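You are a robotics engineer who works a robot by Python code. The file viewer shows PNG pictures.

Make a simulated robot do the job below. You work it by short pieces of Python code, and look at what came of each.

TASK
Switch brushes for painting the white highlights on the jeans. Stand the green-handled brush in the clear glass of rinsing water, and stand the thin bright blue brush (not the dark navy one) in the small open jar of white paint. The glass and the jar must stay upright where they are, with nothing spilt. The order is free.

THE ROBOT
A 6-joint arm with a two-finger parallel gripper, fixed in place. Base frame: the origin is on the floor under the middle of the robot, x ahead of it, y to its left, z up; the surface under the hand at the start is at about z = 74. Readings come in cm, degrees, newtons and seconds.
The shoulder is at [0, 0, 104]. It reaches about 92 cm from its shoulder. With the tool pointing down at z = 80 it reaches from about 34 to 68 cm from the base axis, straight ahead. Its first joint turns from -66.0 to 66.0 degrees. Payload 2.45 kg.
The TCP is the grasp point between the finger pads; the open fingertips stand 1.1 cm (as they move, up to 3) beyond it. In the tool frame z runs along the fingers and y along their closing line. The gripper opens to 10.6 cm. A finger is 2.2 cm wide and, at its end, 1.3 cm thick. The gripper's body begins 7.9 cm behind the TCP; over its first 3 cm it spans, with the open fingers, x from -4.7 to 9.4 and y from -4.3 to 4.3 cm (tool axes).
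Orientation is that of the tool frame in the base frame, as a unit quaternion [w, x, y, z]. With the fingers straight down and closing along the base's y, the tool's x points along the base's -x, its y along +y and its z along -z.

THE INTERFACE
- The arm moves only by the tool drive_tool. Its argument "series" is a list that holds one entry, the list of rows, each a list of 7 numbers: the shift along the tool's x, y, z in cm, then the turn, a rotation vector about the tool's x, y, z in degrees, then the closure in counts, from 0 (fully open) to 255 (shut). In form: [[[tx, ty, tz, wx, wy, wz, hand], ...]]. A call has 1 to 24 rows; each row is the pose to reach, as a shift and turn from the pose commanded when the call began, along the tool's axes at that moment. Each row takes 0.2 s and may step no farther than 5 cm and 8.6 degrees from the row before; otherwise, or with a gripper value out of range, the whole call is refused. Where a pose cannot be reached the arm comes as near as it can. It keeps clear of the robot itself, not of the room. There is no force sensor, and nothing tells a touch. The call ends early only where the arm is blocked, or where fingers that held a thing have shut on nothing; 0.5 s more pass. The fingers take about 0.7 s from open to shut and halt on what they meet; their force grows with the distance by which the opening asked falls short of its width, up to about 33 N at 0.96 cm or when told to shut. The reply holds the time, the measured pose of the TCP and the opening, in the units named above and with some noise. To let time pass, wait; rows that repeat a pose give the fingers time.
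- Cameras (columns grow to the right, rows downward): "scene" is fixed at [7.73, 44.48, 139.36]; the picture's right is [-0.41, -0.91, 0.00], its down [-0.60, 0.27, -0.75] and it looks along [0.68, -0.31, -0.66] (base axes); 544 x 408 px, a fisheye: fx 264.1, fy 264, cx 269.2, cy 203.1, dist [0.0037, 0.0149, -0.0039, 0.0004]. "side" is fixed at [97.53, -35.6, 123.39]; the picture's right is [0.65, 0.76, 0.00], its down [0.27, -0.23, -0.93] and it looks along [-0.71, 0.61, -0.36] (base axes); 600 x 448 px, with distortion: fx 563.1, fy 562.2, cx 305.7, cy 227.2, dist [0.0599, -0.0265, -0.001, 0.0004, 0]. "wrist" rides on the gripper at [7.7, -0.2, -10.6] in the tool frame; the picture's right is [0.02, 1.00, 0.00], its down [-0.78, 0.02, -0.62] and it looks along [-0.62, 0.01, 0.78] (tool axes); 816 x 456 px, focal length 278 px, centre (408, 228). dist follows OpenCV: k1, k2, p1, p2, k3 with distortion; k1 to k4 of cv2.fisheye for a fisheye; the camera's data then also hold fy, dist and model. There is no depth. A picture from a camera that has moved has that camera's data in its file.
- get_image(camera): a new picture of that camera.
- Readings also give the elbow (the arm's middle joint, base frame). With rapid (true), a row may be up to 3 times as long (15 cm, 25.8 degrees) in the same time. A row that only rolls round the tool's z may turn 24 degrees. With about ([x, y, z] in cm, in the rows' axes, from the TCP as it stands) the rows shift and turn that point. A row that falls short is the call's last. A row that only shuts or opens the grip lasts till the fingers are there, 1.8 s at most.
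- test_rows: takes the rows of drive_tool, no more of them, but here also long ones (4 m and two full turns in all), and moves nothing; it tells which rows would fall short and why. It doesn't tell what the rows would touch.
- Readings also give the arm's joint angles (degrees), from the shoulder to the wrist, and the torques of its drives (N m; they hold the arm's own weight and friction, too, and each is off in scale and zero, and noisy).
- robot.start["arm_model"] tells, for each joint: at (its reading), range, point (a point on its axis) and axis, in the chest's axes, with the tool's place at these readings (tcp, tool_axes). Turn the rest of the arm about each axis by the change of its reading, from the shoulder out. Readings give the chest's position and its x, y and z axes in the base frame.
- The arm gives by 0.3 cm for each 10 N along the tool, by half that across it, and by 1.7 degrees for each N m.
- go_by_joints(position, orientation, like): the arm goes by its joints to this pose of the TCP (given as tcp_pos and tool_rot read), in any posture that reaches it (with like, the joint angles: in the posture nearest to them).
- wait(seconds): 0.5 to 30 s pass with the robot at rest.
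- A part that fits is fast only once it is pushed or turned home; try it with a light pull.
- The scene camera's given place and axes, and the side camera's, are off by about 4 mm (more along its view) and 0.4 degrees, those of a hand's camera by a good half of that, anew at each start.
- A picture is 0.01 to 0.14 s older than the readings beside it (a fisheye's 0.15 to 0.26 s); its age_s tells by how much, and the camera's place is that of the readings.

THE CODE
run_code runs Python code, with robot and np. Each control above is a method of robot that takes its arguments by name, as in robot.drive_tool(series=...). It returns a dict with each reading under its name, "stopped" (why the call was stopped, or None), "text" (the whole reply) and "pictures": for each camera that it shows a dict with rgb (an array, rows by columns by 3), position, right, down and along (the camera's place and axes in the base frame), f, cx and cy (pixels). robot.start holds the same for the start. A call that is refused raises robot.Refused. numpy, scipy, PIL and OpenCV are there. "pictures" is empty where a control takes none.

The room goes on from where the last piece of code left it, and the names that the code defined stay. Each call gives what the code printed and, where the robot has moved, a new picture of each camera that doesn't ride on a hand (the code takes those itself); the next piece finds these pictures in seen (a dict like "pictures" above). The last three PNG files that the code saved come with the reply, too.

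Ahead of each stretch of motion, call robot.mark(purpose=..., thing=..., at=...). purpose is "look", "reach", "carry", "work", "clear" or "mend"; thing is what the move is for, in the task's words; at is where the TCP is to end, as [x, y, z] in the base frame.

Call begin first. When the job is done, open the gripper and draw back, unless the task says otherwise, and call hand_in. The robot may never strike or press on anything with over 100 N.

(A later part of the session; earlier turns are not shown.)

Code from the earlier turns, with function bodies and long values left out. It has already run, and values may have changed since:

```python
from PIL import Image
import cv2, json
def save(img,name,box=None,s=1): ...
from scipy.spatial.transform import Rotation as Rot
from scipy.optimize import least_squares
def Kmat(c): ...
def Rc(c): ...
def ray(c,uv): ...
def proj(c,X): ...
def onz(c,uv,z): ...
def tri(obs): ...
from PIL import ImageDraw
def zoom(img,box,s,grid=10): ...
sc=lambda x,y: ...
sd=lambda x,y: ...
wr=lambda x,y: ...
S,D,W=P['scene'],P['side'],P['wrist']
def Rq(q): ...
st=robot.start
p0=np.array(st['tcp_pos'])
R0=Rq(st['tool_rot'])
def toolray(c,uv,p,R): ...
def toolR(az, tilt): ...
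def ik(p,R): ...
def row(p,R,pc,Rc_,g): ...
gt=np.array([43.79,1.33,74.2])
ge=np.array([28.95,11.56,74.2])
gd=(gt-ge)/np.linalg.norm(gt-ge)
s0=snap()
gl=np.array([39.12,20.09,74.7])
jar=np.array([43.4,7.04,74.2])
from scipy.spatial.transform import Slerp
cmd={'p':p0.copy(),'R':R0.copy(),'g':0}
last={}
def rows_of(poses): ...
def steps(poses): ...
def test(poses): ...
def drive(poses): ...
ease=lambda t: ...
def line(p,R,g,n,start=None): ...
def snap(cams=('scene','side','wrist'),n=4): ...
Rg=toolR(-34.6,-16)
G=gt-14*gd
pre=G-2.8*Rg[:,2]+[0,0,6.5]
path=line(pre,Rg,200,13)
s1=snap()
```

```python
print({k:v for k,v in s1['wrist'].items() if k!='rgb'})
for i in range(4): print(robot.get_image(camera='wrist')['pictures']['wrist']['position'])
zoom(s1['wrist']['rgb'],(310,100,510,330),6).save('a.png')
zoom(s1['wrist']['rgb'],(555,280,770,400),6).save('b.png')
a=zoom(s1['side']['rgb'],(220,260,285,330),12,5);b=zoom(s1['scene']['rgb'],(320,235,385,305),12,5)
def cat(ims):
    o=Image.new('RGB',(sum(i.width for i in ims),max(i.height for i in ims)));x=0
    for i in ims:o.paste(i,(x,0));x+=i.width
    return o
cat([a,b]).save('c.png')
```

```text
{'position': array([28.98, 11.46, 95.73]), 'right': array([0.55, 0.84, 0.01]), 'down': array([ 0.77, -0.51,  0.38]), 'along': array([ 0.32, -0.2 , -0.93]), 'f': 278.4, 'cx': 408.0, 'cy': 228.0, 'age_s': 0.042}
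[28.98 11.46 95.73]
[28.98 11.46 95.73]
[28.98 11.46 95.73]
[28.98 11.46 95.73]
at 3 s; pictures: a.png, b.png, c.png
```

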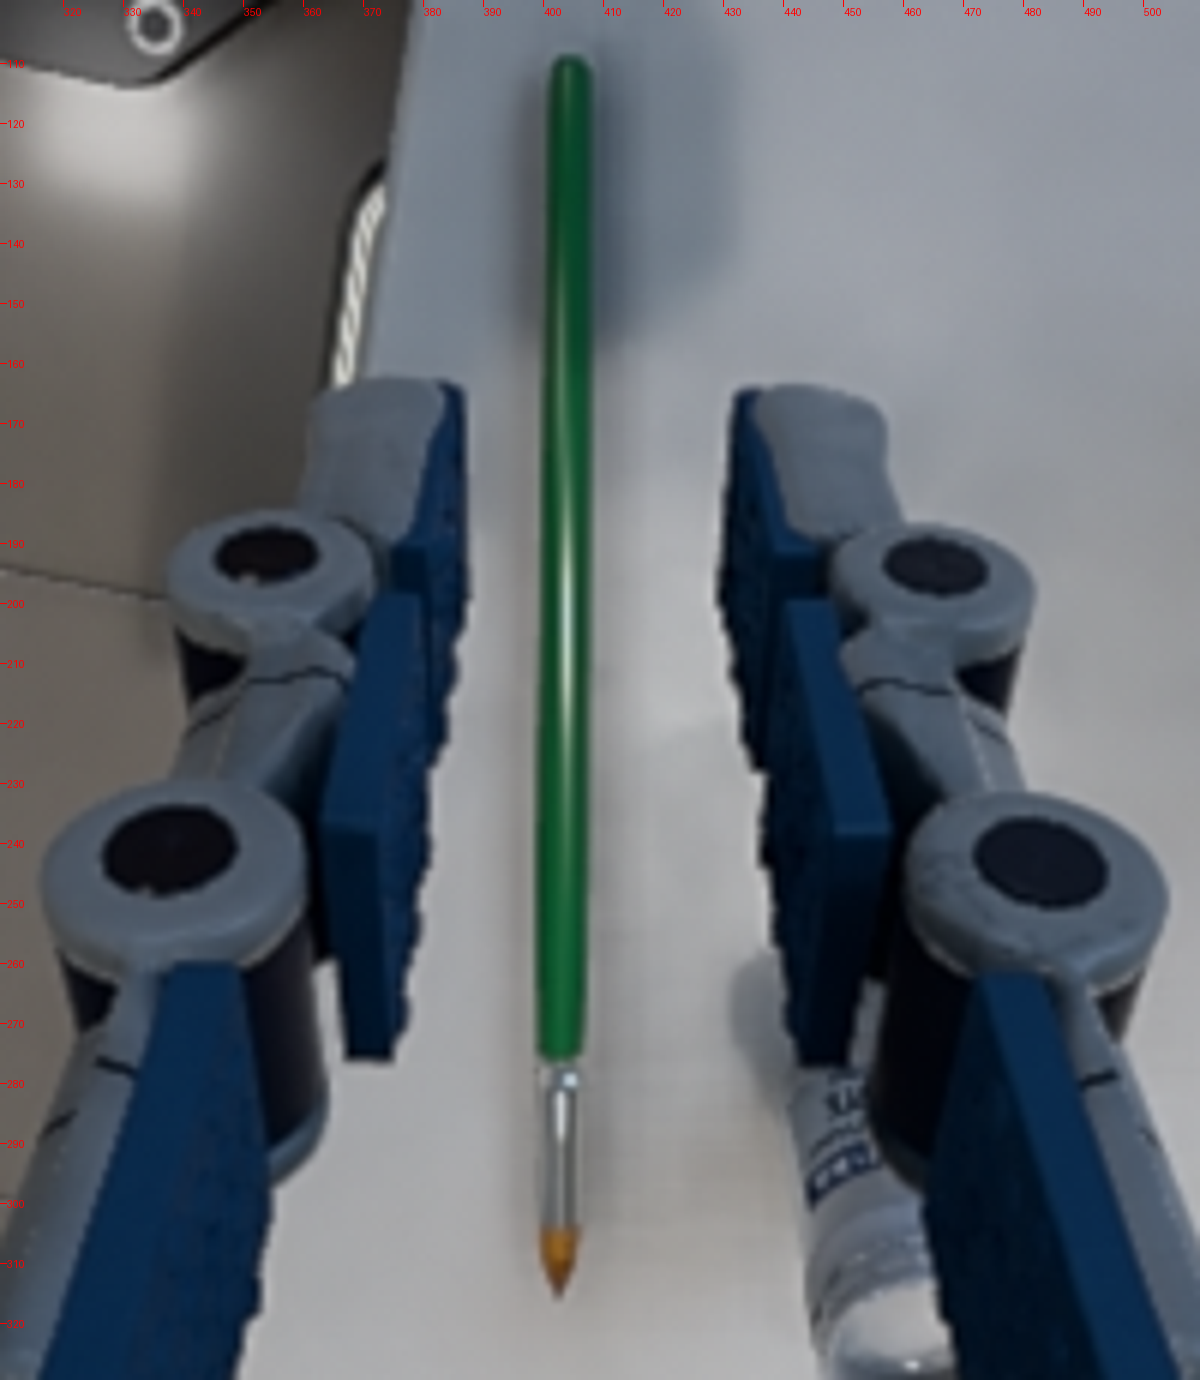

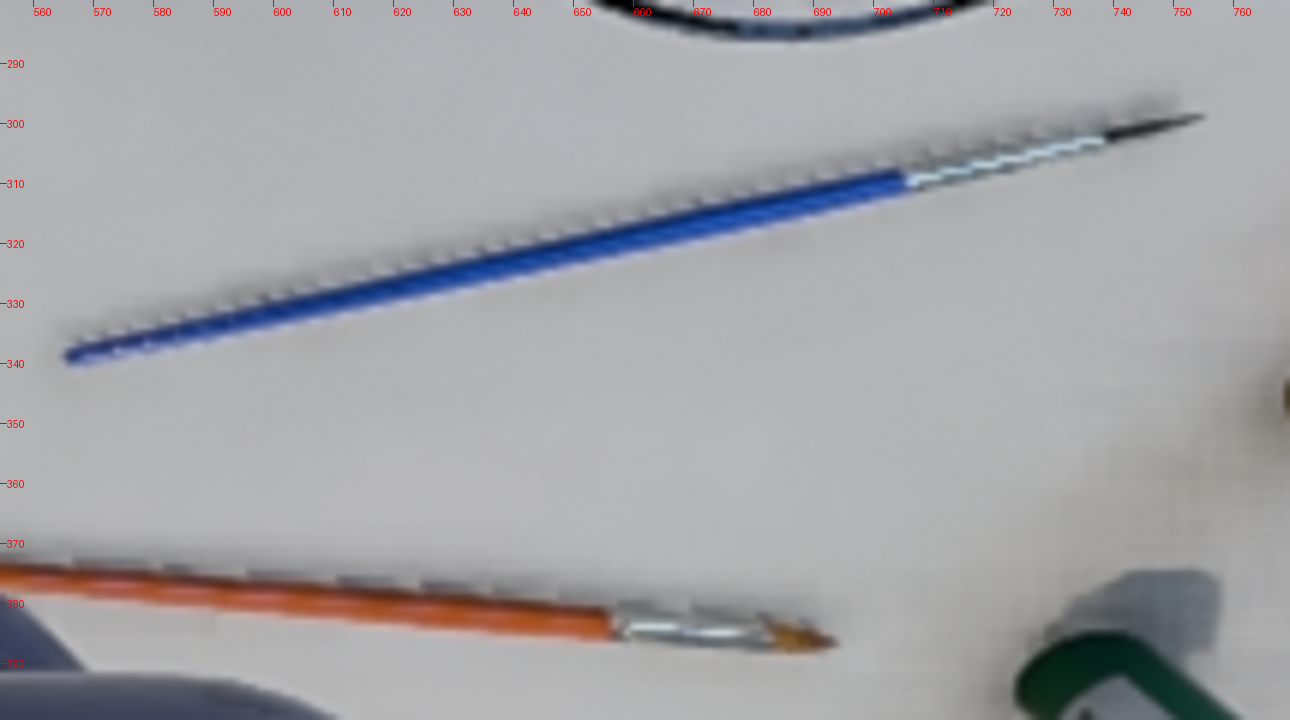

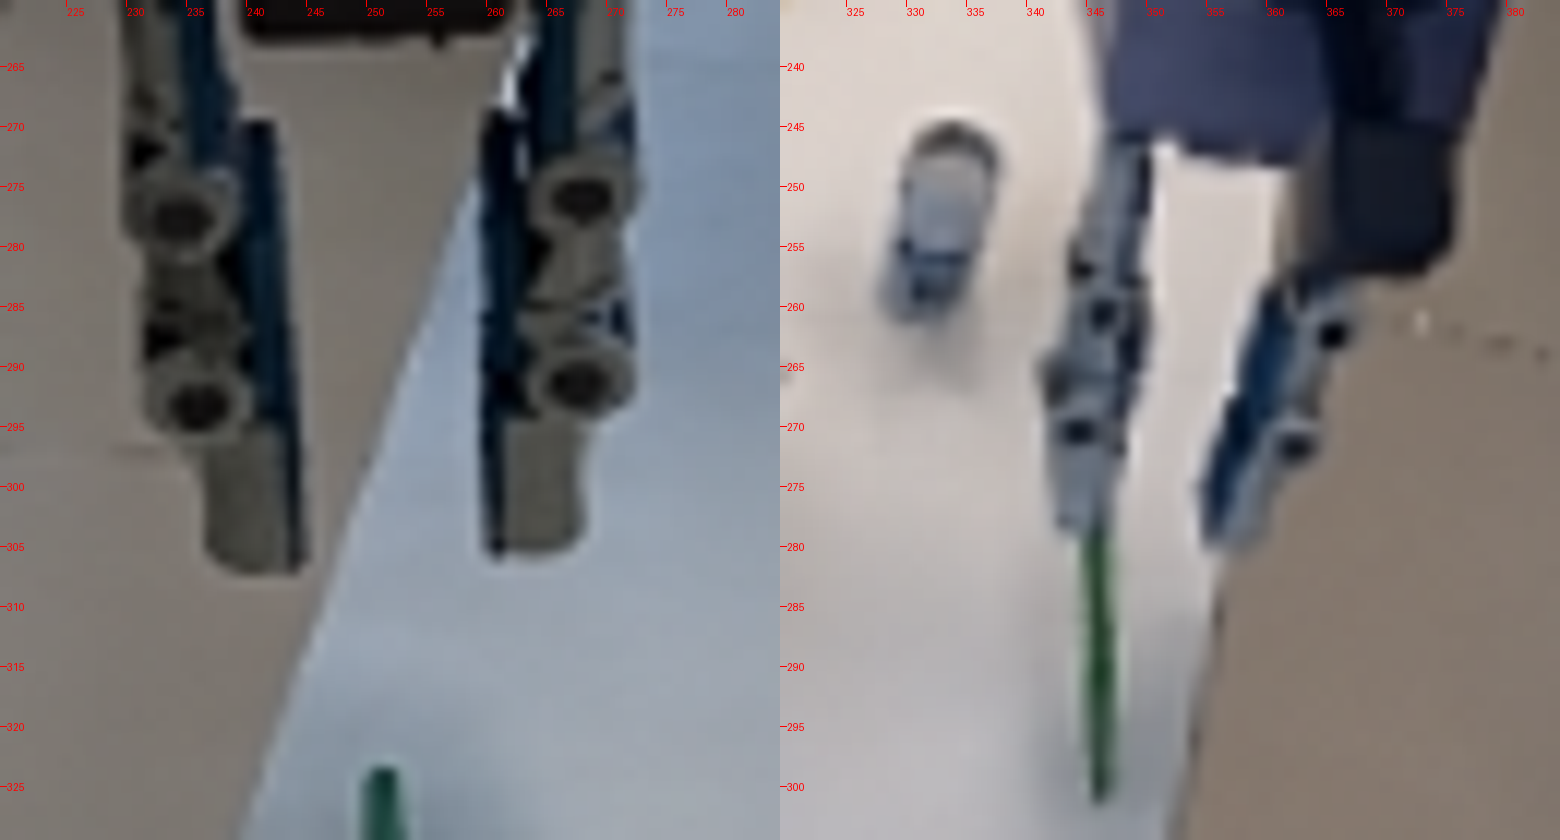

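```python
np.set_printoptions(precision=3,suppress=True,linewidth=160)
Z=lambda x0,y0,s:(lambda x,y:(x0+x/s,y0+y/s))
SN={0:s0,1:s1}; s0['w']=10.58
OB=[] # (snap, cam, name, uv, sigma)
def add(sn,cam,f,d,sg=0.5):
    for k,v in d.items(): OB.append((sn,cam,k,f(*v),sg))
add(0,'scene',Z(285,235,12),{'g_tip':(727,198),'g_fer':(729,332),'g_end':(739,803)})
add(0,'scene',Z(200,160,5),{'b_tip':(208,427),'b_end':(478,401),'b_fer':(277,420),'o_tip':(260,300),'o_end':(516,350),'o_fer':(326,313),'y_end':(598,376),'k_end':(596,344),'y_tip':(645,209),'k_tip':(384,235),'corner':(836,240)},0.7)
add(0,'side',Z(240,255,7),{'g_tip':(106,964),'g_fer':(99,822),'g_end':(83,486)},0.7)
add(0,'side',Z(365,355,8),{'b_tip':(940,109),'b_fer':(743,162),'b_end':(97,348),'o_tip':(1186,546),'o_fer':(894,543),'o_end':(38,546)})
add(0,'side',Z(220,240,3.5),{'y_end':(366,620),'k_end':(382,672)},0.8)
add(0,'wrist',Z(390,0,6),{'g_tip':(101,460),'g_fer':(202,297)})
add(0,'wrist',Z(355,125,7),{'b_tip':(1348,341),'b_fer':(1214,296),'b_end':(794,155),'o_tip':(1021,598),'o_fer':(933,521),'o_end':(619,246),'y_end':(498,87),'k_end':(438,173),'y_tip':(51,492),'k_tip':(672,658)})
add(0,'wrist',Z(0,0,1.6),{'corner':(472,244)},0.7)
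add(1,'wrist',Z(310,100,6),{'g_tip':(558,1299),'g_fer':(560,1060),'g_end':(571,55),
  ('K',1,-1,0):(267,554),('K',1,1,0):(936,566),('K',1,-1,1):(170,850),('K',1,1,1):(1041,862)})
add(1,'wrist',Z(310,100,6),{('T',1,-1):(466,381),('T',1,1):(733,387)},1.0)
add(1,'wrist',Z(555,280,6),{'b_tip':(1206,116),'b_fer':(906,181),'b_end':(65,357),'o_tip':(838,642),'o_fer':(615,625)},0.7)
add(1,'side',Z(220,260,12),{('K',-1,-1,0):(198,405),('K',-1,1,0):(579,383),('K',-1,-1,1):(183,218),('K',-1,1,1):(583,198)},0.3)
add(1,'side',Z(220,260,12),{('T',-1,-1):(305,573),('T',-1,1):(483,559)},0.7)
add(1,'scene',Z(320-65,235,12),{('K',1,1,0):(1079,431),('K',1,-1,0):(1296,447),('K',1,1,1):(1102,314),('K',1,-1,1):(1333,334)},0.3)
add(0,'wrist',Z(140,165,3),{('K',1,-1,0):(288,156),('K',1,1,0):(1325,174),('K',1,-1,1):(119,357),('K',1,1,1):(1494,373)})
add(0,'wrist',Z(140,165,3),{('T',1,-1):(467,47),('T',-1,-1):(495,160),('T',1,1):(1149,59),('T',-1,1):(1115,170)},1.0)
add(0,'side',Z(150,0,7),{('K',-1,-1,0):(287,574),('K',-1,1,0):(968,516),('K',-1,-1,1):(264,349),('K',-1,1,1):(969,315)},0.4)
add(0,'scene',Z(340,15,7),{('K',1,1,0):(176,873),('K',1,-1,0):(455,817),('K',1,1,1):(191,772),('K',1,-1,1):(476,724)},0.6)
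def corr(c,e):
    M=Rc(c).T; U,_,V=np.linalg.svd(M); M=U@V
    M2=M@Rot.from_rotvec(e[3:],degrees=True).as_matrix(); o=dict(c)
    o['position']=c['position']+M@e[:3]; o['right'],o['down'],o['along']=M2.T; return o
def BA(verbose=True):
    names=sorted({o[2] for o in OB if isinstance(o[2],str)})
    par={};pri={}
    for c,(a,b) in {'scene':(.4,.4),'side':(.4,.4),'wrist':(.22,.22)}.items():
        par[c]=np.zeros(6);pri[c]=np.array([a,a,a*1.5,b,b,b])
    for k,s in SN.items():
        par[('pose',k)]=np.zeros(6);pri[('pose',k)]=np.array([.05]*3+[.1]*3)
        par[('zt',k)]=np.array([1.1 if s['w']>10.4 else 2.95,s['w']]);pri[('zt',k)]=np.array([.05 if s['w']>10.4 else (.15 if s['w']<3 else 1),.05 if s['w']>1 else .2])
    par['k']=np.array([1.3,1.3,2.9,5.9]);pri['k']=np.ones(4)*2
    for n in names:
        X=tri([(SN[o[0]][o[1]],o[3]) for o in OB if o[2]==n])[0]
        par[n]=X;pri[n]=np.ones(3)*50
    keys=list(par);x0=np.concatenate([par[k] for k in keys]);sg=np.concatenate([pri[k] for k in keys]);ix=np.cumsum([0]+[len(par[k]) for k in keys])
    un=lambda x:{k:x[ix[i]:ix[i+1]] for i,k in enumerate(keys)}
    def res(x,raw=False):
        q=un(x);cams={};poses={}
        for k,s in SN.items():
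            e=q[('pose',k)];dR=Rot.from_rotvec(e[3:],degrees=True).as_matrix();poses[k]=(s['p']+e[:3],dR@s['R'])
            for c in ['scene','side','wrist']:
                cc=corr(s[c],q[c])
                if c=='wrist':
                    cc['position']=poses[k][0]+dR@(cc['position']-s['p'])
                    for a in ['right','down','along']:cc[a]=dR@cc[a]
                cams[k,c]=cc
        r=[]
        for sn,c,n,uv,s in OB:
            if isinstance(n,str):X=q[n]
            else:
                zt,w=q[('zt',sn)]
                t=[n[1]*q['k'][0],n[2]*(w/2+q['k'][1]),zt-q['k'][2+n[3]]] if n[0]=='K' else [n[1]*1.1,n[2]*w/2,zt]
                X=poses[sn][0]+poses[sn][1]@np.array(t)
            r.append((proj(cams[sn,c],X)[0]-uv)/(1 if raw else s))
        if raw:return r,cams,poses
        return np.concatenate(r+[(x-x0)/sg])
    so=least_squares(res,x0,loss='soft_l1',f_scale=2)
    q=un(so.x);sdv=un(np.sqrt(np.diag(np.linalg.inv(so.jac.T@so.jac))))
    r,cams,poses=res(so.x,True)
    if verbose:
        for k in keys:print(k,q[k],sdv[k])
        print('rms',np.sqrt(np.mean(np.square(r))))
        for o,e in zip(OB,r):
            if np.abs(e).max()>1:print(o[:3],e)
    return q,cams,poses
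Q,CAM,POS=BA()
```

```text
scene [-0.115 -0.044 -0.331  0.056  0.196  0.468] [0.211 0.234 0.19  0.18  0.169 0.159]
side [-0.336  0.099  0.261  0.132 -0.074  0.155] [0.209 0.241 0.206 0.166 0.151 0.117]
wrist [-0.168  0.068  0.254  0.123  0.078  0.136] [0.027 0.045 0.075 0.13  0.113 0.061]
('pose', 0) [ 0.017  0.057  0.     0.082 -0.052  0.012] [0.046 0.054 0.047 0.083 0.089 0.087]
('zt', 0) [ 1.096 10.61 ] [0.046 0.039]
('pose', 1) [-0.013 -0.056 -0.     0.015  0.009 -0.001] [0.046 0.054 0.048 0.092 0.089 0.085]
('zt', 1) [2.926 2.31 ] [0.051 0.035]
k [1.22  1.267 3.092 6.316] [0.042 0.024 0.062 0.058]
b_end [55.314 13.172 74.037] [0.095 0.091 0.118]
b_fer [59.338 25.798 74.055] [0.102 0.107 0.127]
b_tip [60.672 30.052 74.026] [0.105 0.114 0.13 ]
corner [ 57.288 -20.048  73.635] [0.392 0.398 0.761]
g_end [28.717 11.408 74.301] [0.069 0.07  0.166]
g_fer [39.934  3.791 74.424] [0.076 0.076 0.121]
g_tip [43.673  1.27  74.264] [0.082 0.082 0.117]
k_end [55.989  3.563 74.297] [0.11  0.109 0.15 ]
k_tip [72.243 11.817 74.199] [0.378 0.155 0.479]
o_end [58.075  8.707 74.133] [0.104 0.109 0.136]
o_fer [66.825 19.191 74.106] [0.112 0.109 0.131]
o_tip [69.796 22.638 74.011] [0.115 0.116 0.136]
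y_end [53.585  5.027 74.265] [0.106 0.107 0.151]
y_tip [66.416 -7.773 74.092] [0.423 0.204 0.632]
rms 0.3037161249637756
(1, 'wrist', ('K', 1, 1, 0)) [ 1.143 -0.411]
(0, 'wrist', ('T', -1, 1)) [-1.135  0.311]
at 3 s; pictures: none, as the robot has not moved
```

```python
for s in (s0,s1): print(s['R'].T@(s['wrist']['position']-s['p']), s['R'].T@s['wrist']['along'],s['R'].T@s['wrist']['right'])
cmd['p']=POS[1][0].copy(); cmd['R']=Rot.from_matrix([POS[1][1],POS[1][1],cmd['R']]).mean().as_matrix()
gt=Q['g_tip'].copy();ge=Q['g_end'].copy();gt[2]=ge[2]=74.27;gd=(gt-ge)/np.linalg.norm(gt-ge)
Rg=toolR(-34.15,-15); G=gt-14.1*gd
pg=G-2.9*Rg[:,2]; pg[2]=77.08
print(pg,ik(pg,Rg))
path=line(pg,Rg,200,7); test(path)
robot.mark(purpose='reach',thing='green-handled brush',at=[float(v) for v in pg])
drive(path)
s2=snap()
zoom(s2['wrist']['rgb'],(310,80,510,370),4).save('a.png')
cat([zoom(s2['side']['rgb'],(220,290,285,360),12,5),zoom(s2['scene']['rgb'],(315,250,380,320),12,5)]).save('b.png')
```

```text
[  7.709  -0.117 -10.615] [-0.62   0.016  0.784] [ 0.024  1.    -0.002]
[  7.598  -0.11  -10.583] [-0.62   0.014  0.785] [ 0.022  1.    -0.001]
[32.623  8.76  77.08 ] [ -8.317  42.615 166.472  10.254 101.007  43.458  28.314]
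7 (np.float64(1.3591775226515814), np.float64(0.22801977780279248)) every row is in reach
clock: 4.9
tcp_pos: [32.74, 8.81, 77.06]
tool_rot: [-0.126, 0.291, 0.948, 0.038]
gripper_width: 2.29
joint angles: [-8.4, 42.7, 0.0, 166.1, 10.3, 101.1, 43.6]
joint torques: [-0.67, -11.48, 0.62, -3.52, 0.03, 0.17, -0.02]
elbow: [20.8, 3.3, 126.47]
joints allow a turn about the tool's z of: [120.0, -210.0]
chest position: [-0.01, -0.06, 103.93]
chest axes: [[1.0, 0.0, 0.0], [0.0, 1.0, 0.0], [0.0, 0.0, 1.0]]
stopped None err [ 0.117  0.05  -0.02 ] [ 0.079  0.119 -0.011]
at 5 s; pictures: scene, side, a.png, b.png
```

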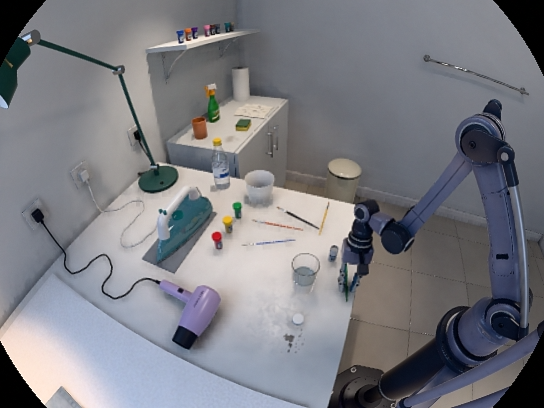

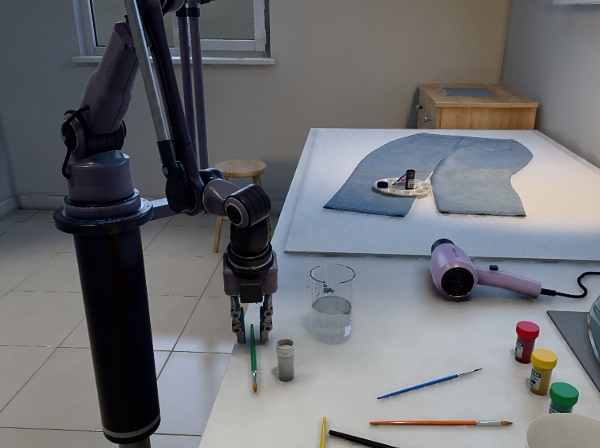

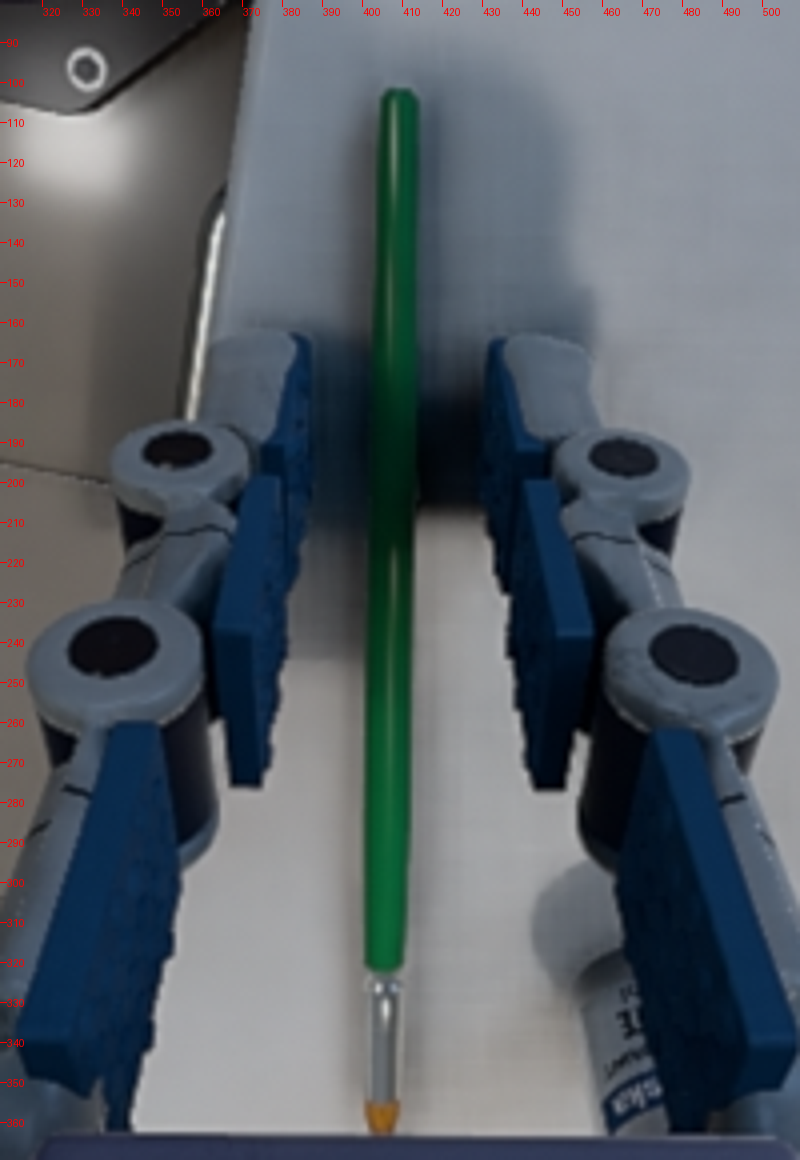

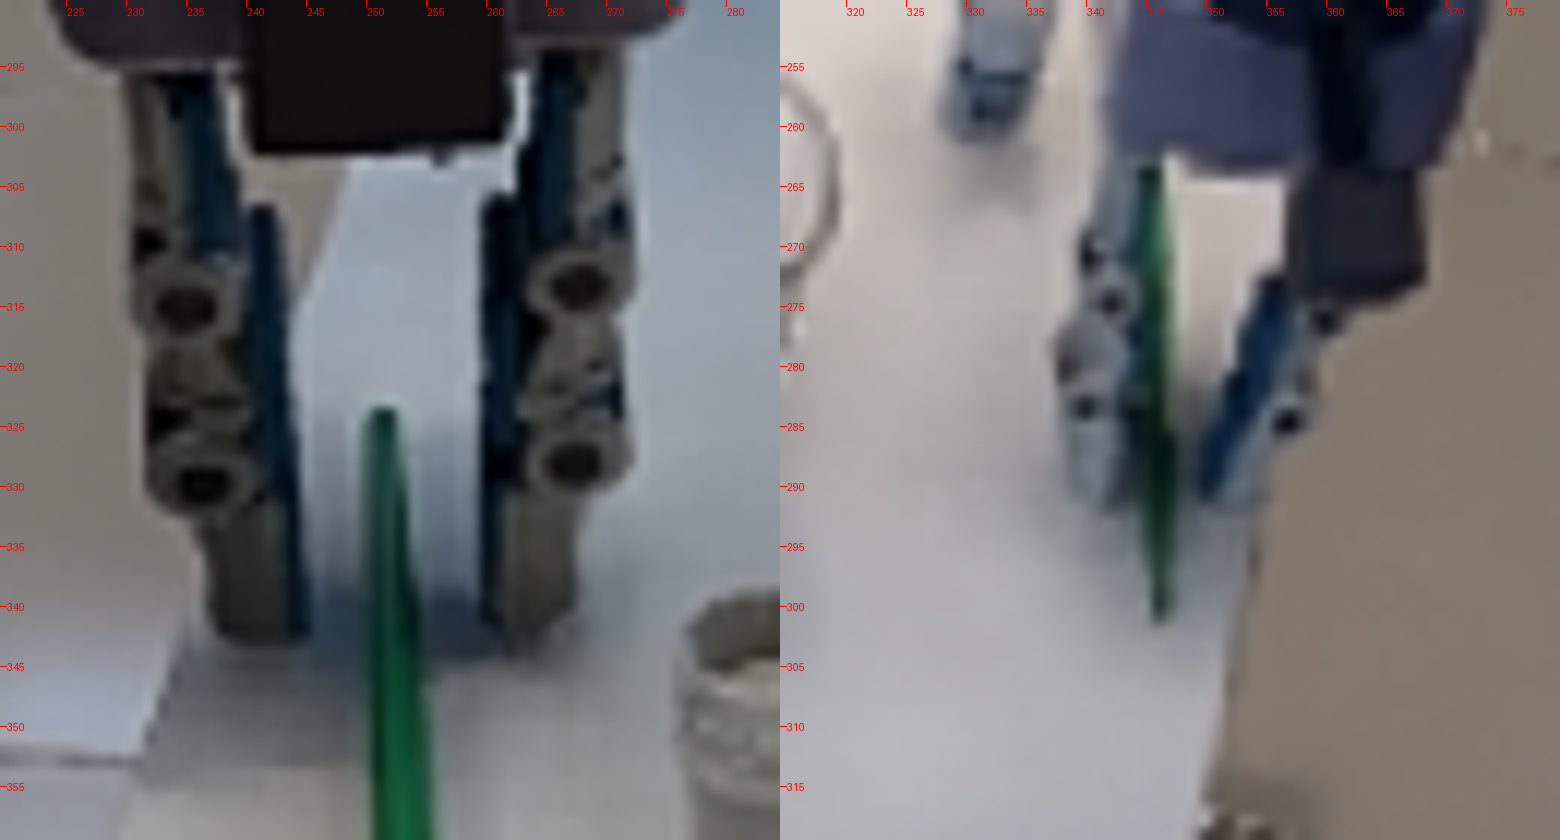

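```python
SN[2]=s2
for s in (s0,s1,s2): print(s['R'].T@(s['wrist']['position']-s['p']), s['R'].T@s['wrist']['along'],s['R'].T@s['wrist']['right'])
def refit_pose():
    # tool pose from the wrist camera's pose through the mean mount
    global MT,MR
    for s in SN.values():
        s.setdefault('pm',s['p'].copy());s.setdefault('Rm',s['R'].copy())
    MR=Rot.from_matrix([s['Rm'].T@Rc(s['wrist']).T for s in SN.values()]).mean().as_matrix()
    for s in SN.values(): s['R']=Rot.from_matrix(Rc(s['wrist']).T@MR.T).as_matrix()
    MT=np.mean([s['R'].T@(s['wrist']['position']-s['pm']) for s in SN.values()]+[[7.7,-.2,-10.6]]*2,0)
    for s in SN.values(): s['p']=s['wrist']['position']-s['R']@MT
refit_pose()
add(2,'wrist',Z(310,80,4),{'g_fer':(383,970),'g_end':(400,88)})
add(2,'side',Z(220,290,12),{('K',-1,-1,0):(202,483),('K',-1,1,0):(573,465),('K',-1,-1,1):(187,307),('K',-1,1,1):(579,286)},0.3)
add(2,'scene',Z(315-65,250,12),{('K',1,1,0):(1085,406),('K',1,-1,0):(1289,421),('K',1,1,1):(1110,300),('K',1,-1,1):(1326,318)},0.3)
add(2,'wrist',Z(310,100,6),{('K',1,-1,0):(267,554),('K',1,1,0):(936,566),('K',1,-1,1):(170,850),('K',1,1,1):(1041,862)})
Q,CAM,POS=BA()
p,R=POS[2];print(p)
for k in ['g_end','g_fer','g_tip']: print(k,R.T@(Q[k]-p))
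print('low corner',p+R@[-1.1,0,2.95])
```

```text
[  7.709  -0.117 -10.615] [-0.62   0.016  0.784] [ 0.024  1.    -0.002]
[  7.598  -0.11  -10.583] [-0.62   0.014  0.785] [ 0.022  1.    -0.001]
[  7.706  -0.142 -10.649] [-0.621  0.013  0.784] [ 0.019  1.    -0.001]
scene [-0.104  0.069 -0.359  0.119  0.102  0.444] [0.204 0.231 0.174 0.175 0.163 0.144]
side [-0.227  0.051  0.176  0.045 -0.119 -0.014] [0.196 0.233 0.189 0.158 0.138 0.105]
wrist [-0.137  0.052  0.3    0.073  0.166  0.056] [0.025 0.043 0.072 0.12  0.108 0.059]
('pose', 0) [ 0.025  0.044  0.001  0.084 -0.083  0.006] [0.047 0.049 0.047 0.08  0.092 0.087]
('zt', 0) [ 1.083 10.569] [0.045 0.036]
('pose', 1) [-0.018 -0.04   0.017  0.015  0.047 -0.011] [0.036 0.037 0.037 0.089 0.089 0.081]
('zt', 1) [2.997 2.314] [0.049 0.031]
('pose', 2) [-0.002 -0.004 -0.018 -0.015 -0.004 -0.003] [0.038 0.038 0.041 0.097 0.097 0.094]
('zt', 2) [3.005 2.316] [0.049 0.034]
k [1.167 1.299 3.011 6.253] [0.039 0.02  0.057 0.054]
b_end [55.412 13.266 73.962] [0.085 0.078 0.104]
b_fer [59.414 25.924 73.997] [0.092 0.092 0.112]
b_tip [60.742 30.188 73.973] [0.094 0.098 0.115]
corner [ 57.441 -19.989  73.553] [0.389 0.392 0.755]
g_end [28.747 11.455 74.145] [0.048 0.046 0.152]
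g_fer [40.02   3.827 74.286] [0.064 0.058 0.1  ]
g_tip [43.777  1.312 74.161] [0.072 0.068 0.105]
k_end [56.101  3.643 74.208] [0.101 0.099 0.14 ]
k_tip [72.34  11.937 74.164] [0.374 0.146 0.473]
o_end [58.18   8.8   74.052] [0.094 0.098 0.124]
o_fer [66.924 19.319 74.055] [0.1   0.096 0.115]
o_tip [69.892 22.778 73.966] [0.103 0.102 0.12 ]
y_end [53.692  5.105 74.173] [0.098 0.097 0.141]
y_tip [66.548 -7.681 74.038] [0.419 0.196 0.626]
rms 0.3009611826188569
(1, 'wrist', ('K', 1, -1, 0)) [-1.109 -0.013]
(2, 'wrist', ('K', 1, -1, 0)) [-1.106 -0.103]
[32.734  8.801 77.091]
g_end [ 3.86  -0.045  4.089]
g_fer [-9.248 -0.004  0.417]
g_tip [-13.646   0.033  -0.636]
low corner [32.975  8.63  73.956]
at 5 s; pictures: none, as the robot has not moved
```

```python
def fitcircle(obs,x0):
    def f(x):
        r=[]
        for c,uvs in obs:
            t=np.linspace(0,2*np.pi,1440);pts=proj(c,np.c_[x[0]+x[3]*np.cos(t),x[1]+x[3]*np.sin(t),np.full_like(t,x[2])])
            for uv in uvs: r.append(cv2.pointPolygonTest(pts.astype(np.float32),(float(uv[0]),float(uv[1])),True))
        return np.array(r)
    so=least_squares(f,x0,diff_step=1e-4);return so.x,np.sqrt(np.mean(so.fun**2))
L=lambda f,l:[f(*p) for p in l]
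GL,e=fitcircle([(CAM[1,'wrist'],L(Z(0,0,2),[(1261,470),(1281,395),(1352,310),(1440,260),(1520,245),(1600,277),(1627,350),(1485,540),(1370,570),(1290,545)])),
 (CAM[0,'wrist'],L(Z(390,0,6),[(839,380),(900,222),(1075,122),(1199,260),(1130,432),(965,520)])),
 (CAM[0,'side'],L(Z(240,255,7),[(493,132),(805,135),(560,186),(720,193),(545,80),(750,78)])),
 (CAM[0,'scene'],L(Z(285,235,12),[(88,345),(240,222),(414,365),(230,483)]))],[39.1,20,84.8,3.6]);print(GL,e)
JR,e=fitcircle([(CAM[0,'wrist'],L(Z(390,0,6),[(383,482),(330,544),(277,488),(333,427)])),
 (CAM[0,'side'],L(Z(240,255,7),[(259,617),(376,617),(318,587)])),
 (CAM[0,'scene'],L(Z(285,235,12),[(592,120),(641,162),(545,160)]))],[43.3,7,79.5,1.25]);print(JR,e)
def circ(x,y,z,r):
    t=np.linspace(0,2*np.pi,40);return np.c_[x+r*np.cos(t),y+r*np.sin(t),np.full_like(t,z)]
def over(c,box,s,curves,grid=10):
    im=zoom(c['rgb'],box,s,grid);d=ImageDraw.Draw(im)
    for cu in curves:
        for u,v in (proj(c,cu)-box[:2])*s: d.ellipse([u-1.2,v-1.2,u+1.2,v+1.2],fill='yellow')
    return im
cv=[circ(*GL),circ(*GL[:2],73.75,3.2),circ(*JR),circ(*JR[:2],73.75,1.25)]
over(CAM[0,'side'],(265,255,370,390),8,cv).save('a.png')
over(CAM[1,'wrist'],(420,100,816,360),4,cv,20).save('b.png')
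over(CAM[2,'wrist'],(420,100,816,400),3,cv,20).save('c.png')
```

```text
[39.226 19.954 84.789  3.493] 0.39278699957119817
[43.355  6.97  79.297  1.281] 0.3520349845319666
at 5 s; pictures: a.png, b.png, c.png
```

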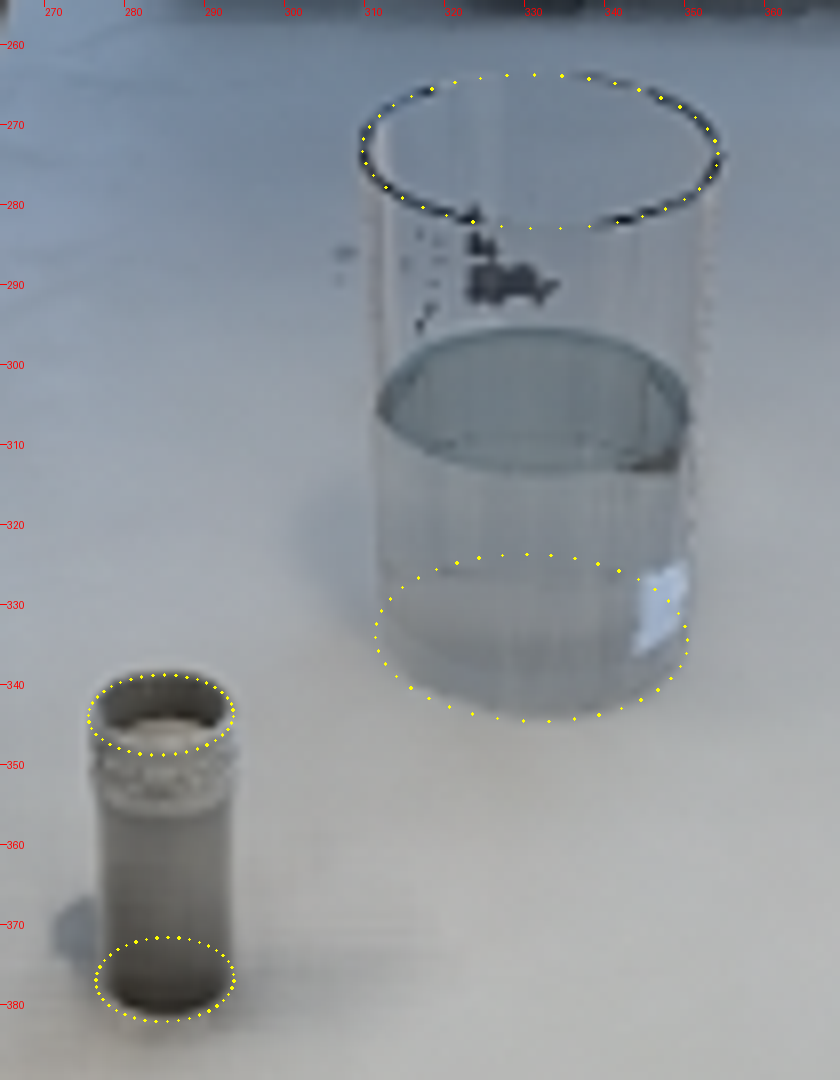

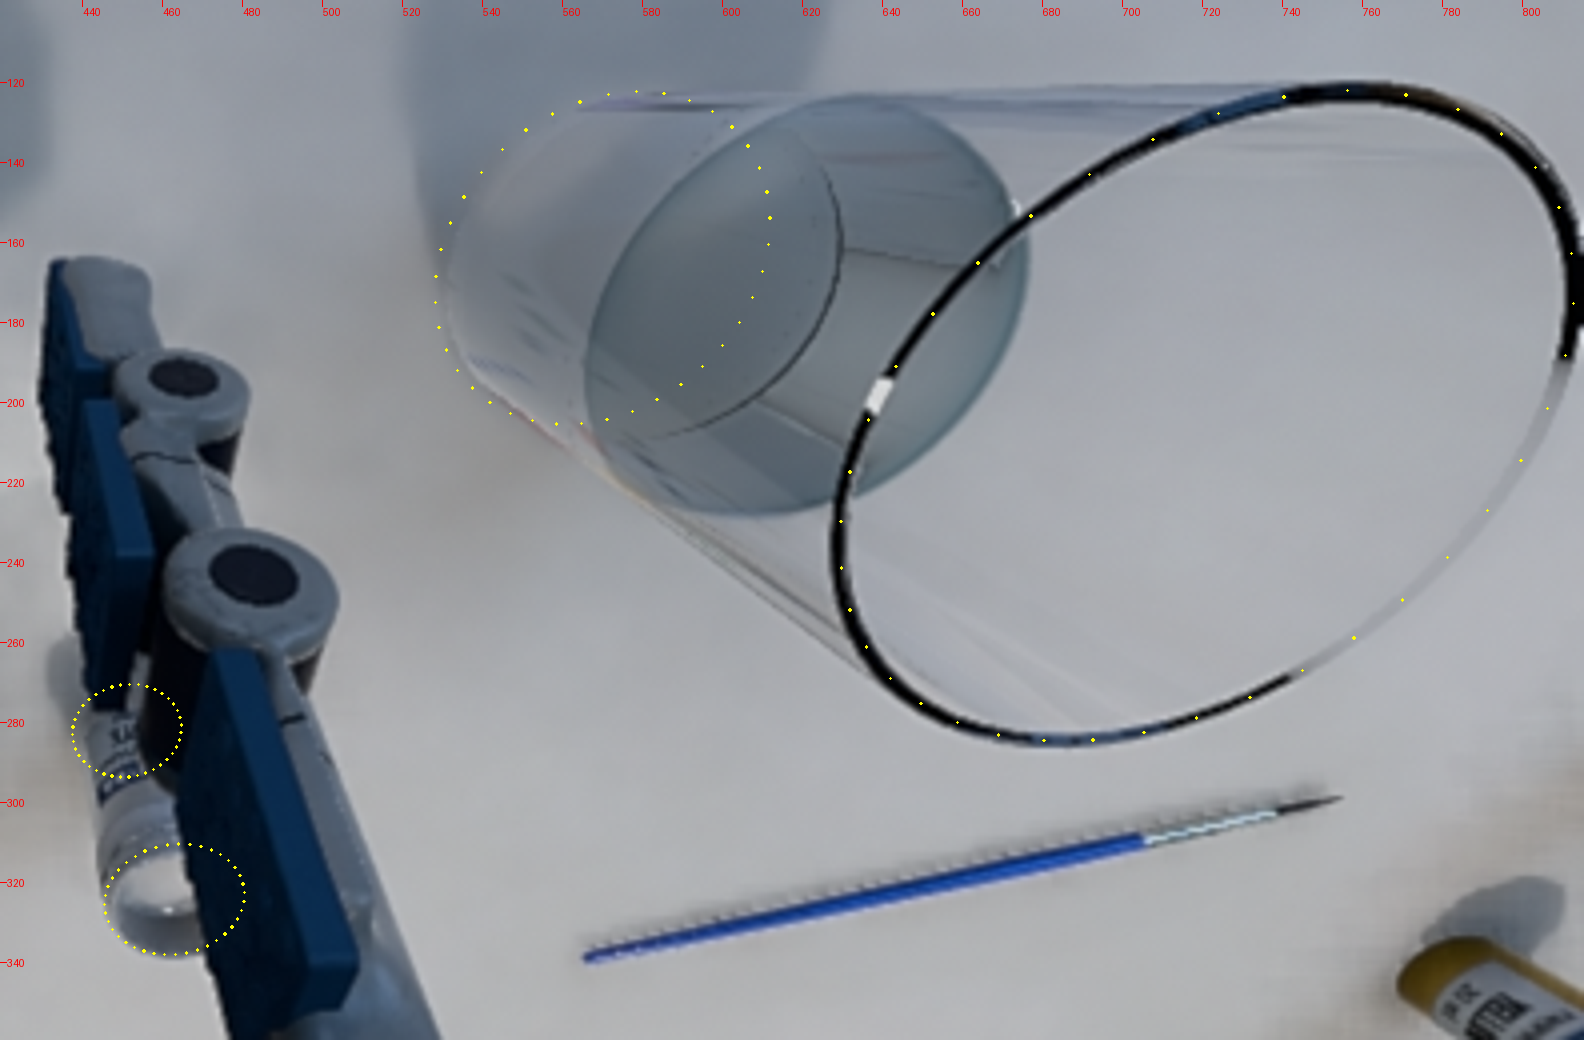

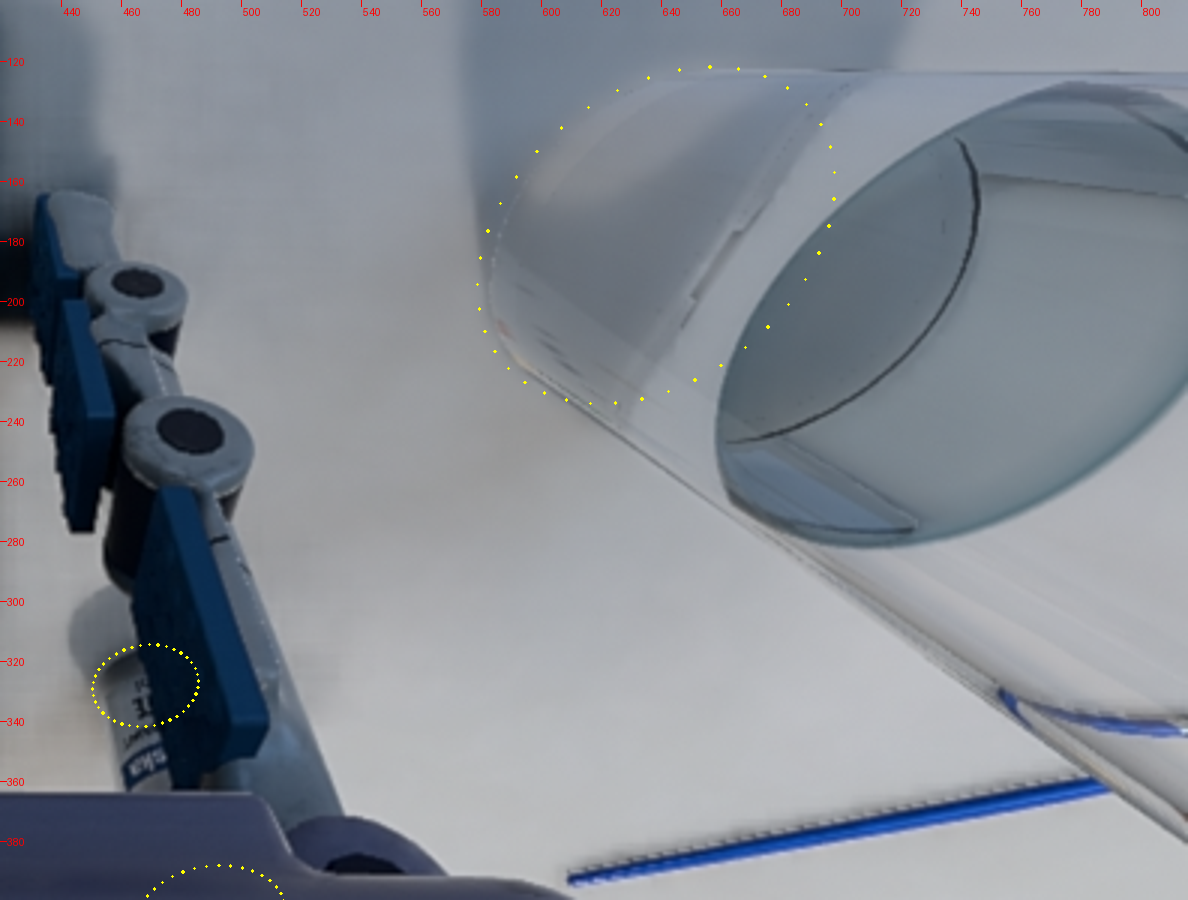

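```python
WT,e=fitcircle([(CAM[1,'wrist'],L(Z(420,100,4),[(585,370),(680,180),(860,96),(1028,245),(960,420),(745,517)])),(CAM[0,'side'],L(Z(265,255,8),[(377,410),(689,415),(530,327),(530,472)]))],[39.2,20,79.3,3.2]);print(WT,e)
def refr(c,uv,zw,n=1.33):
    o,d=ray(c,uv);X=o+d*(zw-o[2])/d[2];t=np.r_[d[:2]/n,0];t[2]=-np.sqrt(1-t@t);return X,t
for n in (1.33,1.5):
  for zb in (74.2,74.6,75,75.4):
    rr=[]
    for c,uvs in [(CAM[1,'wrist'],L(Z(420,100,4),[(842,245),(820,163),(775,385),(660,436)])),(CAM[2,'wrist'],L(Z(420,100,3),[(978,205),(958,140),(880,378),(730,441)]))]:
        for uv in uvs:
            X,t=refr(c,uv,WT[2],n);Y=X+t*(zb-X[2])/t[2];rr.append(np.linalg.norm(Y[:2]-GL[:2]))
    print(n,zb,np.array(rr))
pg2=cmd['p']+[-0.03,-0.03,-0.12]
robot.mark(purpose='reach',thing='green-handled brush',at=[float(v) for v in pg2])
drive([(pg2,cmd['R'],218),(pg2,cmd['R'],236),(pg2,cmd['R'],255)])
s3=snap()
zoom(s3['wrist']['rgb'],(310,80,510,370),4).save('a.png')
cat([zoom(s3['side']['rgb'],(220,300,300,400),9,5),zoom(s3['scene']['rgb'],(315,250,380,320),12,5)]).save('b.png')
```

```text
[39.121 19.998 79.231  3.17 ] 0.513680719931317
1.33 74.2 [2.973 2.995 2.979 2.818 2.954 3.001 2.808 2.802]
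1.33 74.6 [2.778 2.87  2.77  2.699 2.725 2.852 2.524 2.658]
1.33 75 [2.588 2.756 2.562 2.591 2.507 2.723 2.242 2.536]
1.33 75.4 [2.402 2.652 2.357 2.494 2.306 2.618 1.964 2.44 ]
1.5 74.2 [2.633 2.786 2.61  2.619 2.507 2.727 2.236 2.54 ]
1.5 74.6 [2.472 2.693 2.433 2.533 2.336 2.636 2.002 2.457]
1.5 75 [2.314 2.609 2.258 2.455 2.18  2.564 1.772 2.393]
1.5 75.4 [2.161 2.535 2.084 2.389 2.04  2.511 1.548 2.351]
clock: 10.6
tcp_pos: [32.69, 8.78, 77.06]
tool_rot: [-0.125, 0.292, 0.948, 0.039]
gripper_width: 0.61
joint angles: [-8.3, 42.8, 0.0, 166.5, 10.3, 101.0, 43.5]
joint torques: [-0.63, -11.67, 0.42, -3.88, 0.13, 0.27, -0.02]
elbow: [21.37, 3.23, 126.85]
joints allow a turn about the tool's z of: [120.0, -210.0]
chest position: [-0.01, -0.06, 103.93]
chest axes: [[1.0, 0.0, 0.0], [0.0, 1.0, 0.0], [0.0, 0.0, 1.0]]
stopped None err [0.097 0.05  0.1  ] [-0.077  0.04   0.079]
at 11 s; pictures: scene, side, a.png, b.png
```

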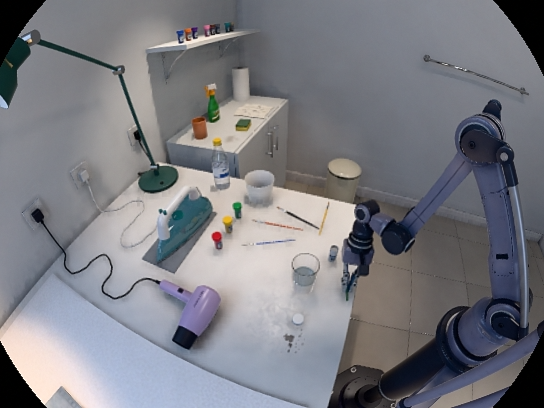

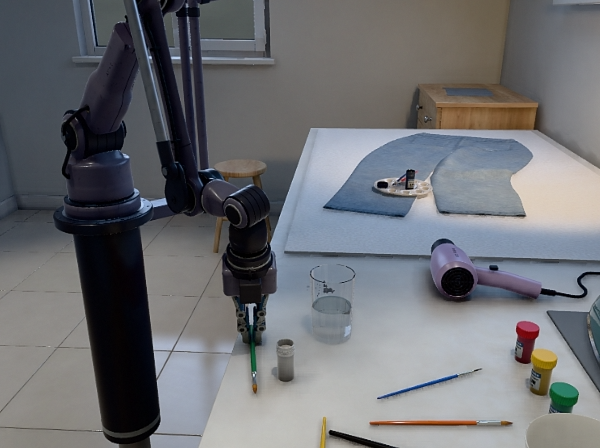

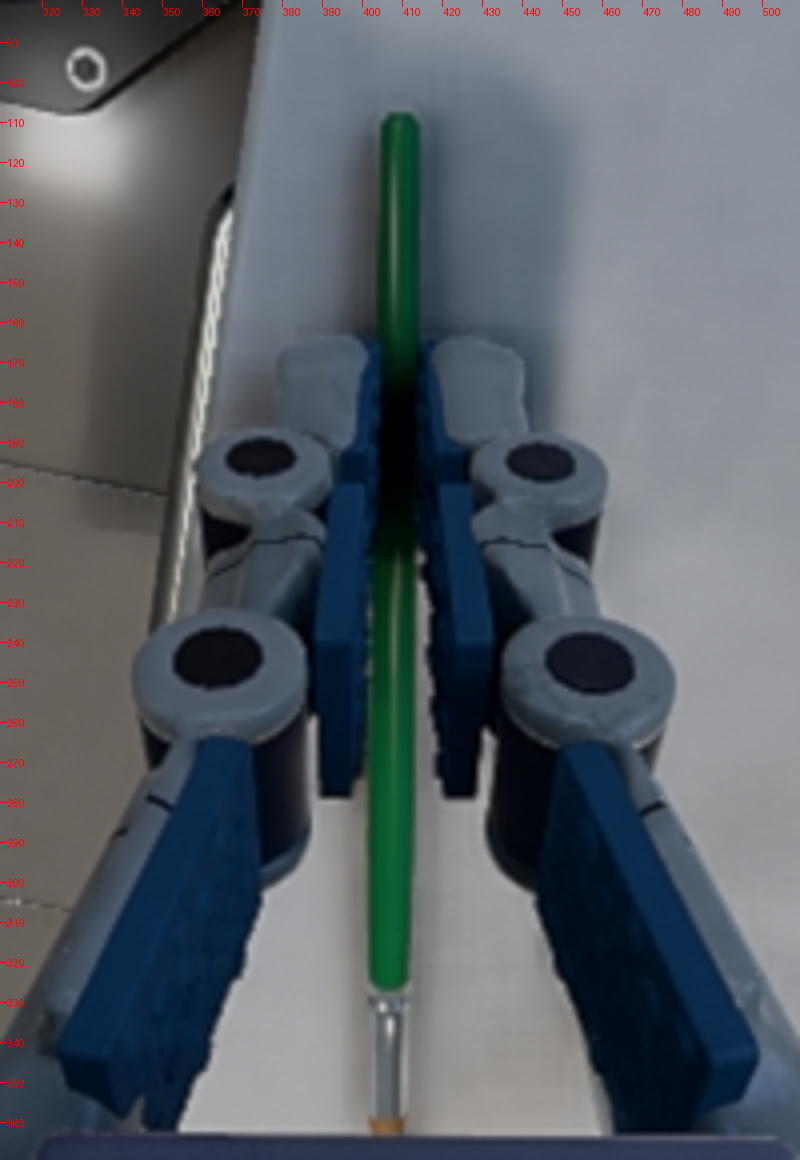

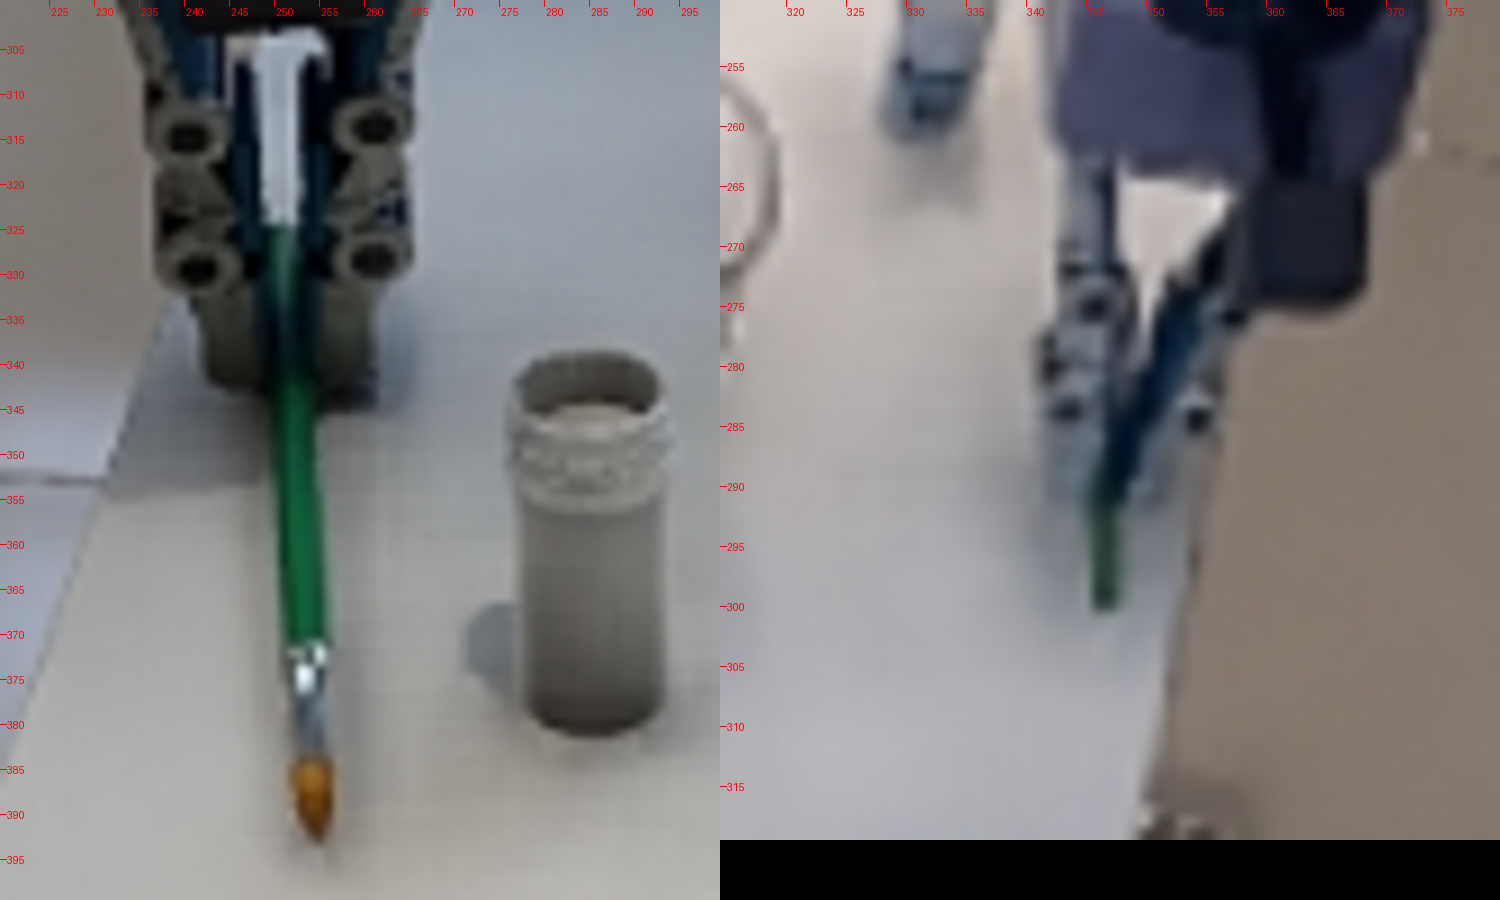

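```python
def hv(a): return np.array([np.cos(np.radians(a)),np.sin(np.radians(a)),0])
def bez(P,t):
    P=[np.array(p,float) for p in P]
    while len(P)>1:P=[a+(b-a)*t for a,b in zip(P,P[1:])]
    return P[0]
def ramp(t,a,b): return ease(np.clip((t-a)/(b-a),0,1))
tipT=np.array([-13.95,0.1,-0.75])
hg=hv(107);R1=toolR(107-180,-88)
p1=np.r_[GL[:2],87.3]+1.0*hg-R1@tipT
n=22;sl=Slerp([0,1],Rot.from_matrix([cmd['R'],R1]))
path=[(bez([cmd['p'],cmd['p']+[0,0,17],p1+[-3,-9,2],p1],ease(t)),sl(ramp(t,.13,1)).as_matrix(),255) for t in np.arange(1,n+1)/n]
for p,R,g in path: print(p,p+R@tipT,ik(p,R).round())
test(path)
```

```text
[32.593  8.731 77.266] [43.961  1.14  74.38 ] [ -8.  42. 166.  10. 101.  43.  28.]
[32.597  8.737 78.135] [43.965  1.147 75.249] [ -8.  40. 165.  10. 101.  43.  28.]
[32.614  8.764 79.486] [43.981  1.173 76.597] [ -8.  37. 162.  10. 101.  43.  28.]
[32.656  8.829 81.226] [43.956  1.203 78.17 ] [ -8.  34. 159.  11. 101.  44.  28.]
[32.736  8.956 83.256] [43.864  1.253 79.793] [ -7.  31. 154.  13. 102.  44.  28.]
[32.864  9.166 85.475] [43.717  1.371 81.397] [ -6.  28. 150.  15. 104.  44.  29.]
[33.05   9.479 87.785] [43.517  1.61  82.917] [ -5.  25. 145.  18. 105.  45.  30.]
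[33.299  9.913 90.093] [43.265  2.022 84.3  ] [ -3.  24. 141.  22. 107.  46.  31.]
[33.611 10.48  92.313] [42.964  2.649 85.502] [ -1.  23. 138.  27. 109.  48.  32.]
[33.984 11.183 94.373] [42.615  3.525 86.497] [ -0.  23. 135.  32. 112.  50.  33.]
[34.409 12.022 96.213] [42.225  4.662 87.272] [  1.  24. 134.  38. 114.  54.  34.]
[34.876 12.985 97.789] [41.805  6.057 87.83 ] [  2.  25. 133.  44. 115.  58.  35.]
[35.371 14.055 99.075] [41.367  7.684 88.183] [  3.  26. 134.  50. 116.  62.  36.]
[ 35.878  15.204 100.064] [40.929  9.497 88.356] [  3.  28. 135.  57. 117.  67.  36.]
[ 36.381  16.399 100.766] [40.506 11.431 88.378] [  3.  30. 137.  63. 116.  72.  36.]
[ 36.862  17.598 101.207] [40.115 13.406 88.283] [  2.  33. 139.  69. 115.  76.  36.]
[ 37.305  18.754 101.428] [39.769 15.333 88.109] [  2.  35. 142.  75. 113.  80.  36.]
[ 37.696  19.816 101.484] [39.476 17.116 87.893] [  1.  37. 145.  79. 111.  83.  36.]
[ 38.021  20.73  101.433] [39.244 18.656 87.672] [  1.  39. 147.  83. 110.  86.  35.]
[ 38.267  21.442 101.337] [39.074 19.859 87.48 ] [ -0.  41. 149.  86. 108.  88.  35.]
[ 38.422  21.901 101.25 ] [38.969 20.636 87.348] [ -0.  42. 150.  87. 107.  89.  35.]
[ 38.476  22.063 101.215] [38.933 20.91  87.3  ] [ -1.  42. 151.  88. 106.  89.  35.]
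22 (np.float64(2.361295594371989), np.float64(6.373644763123975)) would fall short: row 13, 14, 15 (row 13: joint 5 at its end (1 is at the shoulder); short by 0.8 cm and 3.0 degrees; another posture of the arm reaches the last pose)
at 11 s; pictures: scene, side
```

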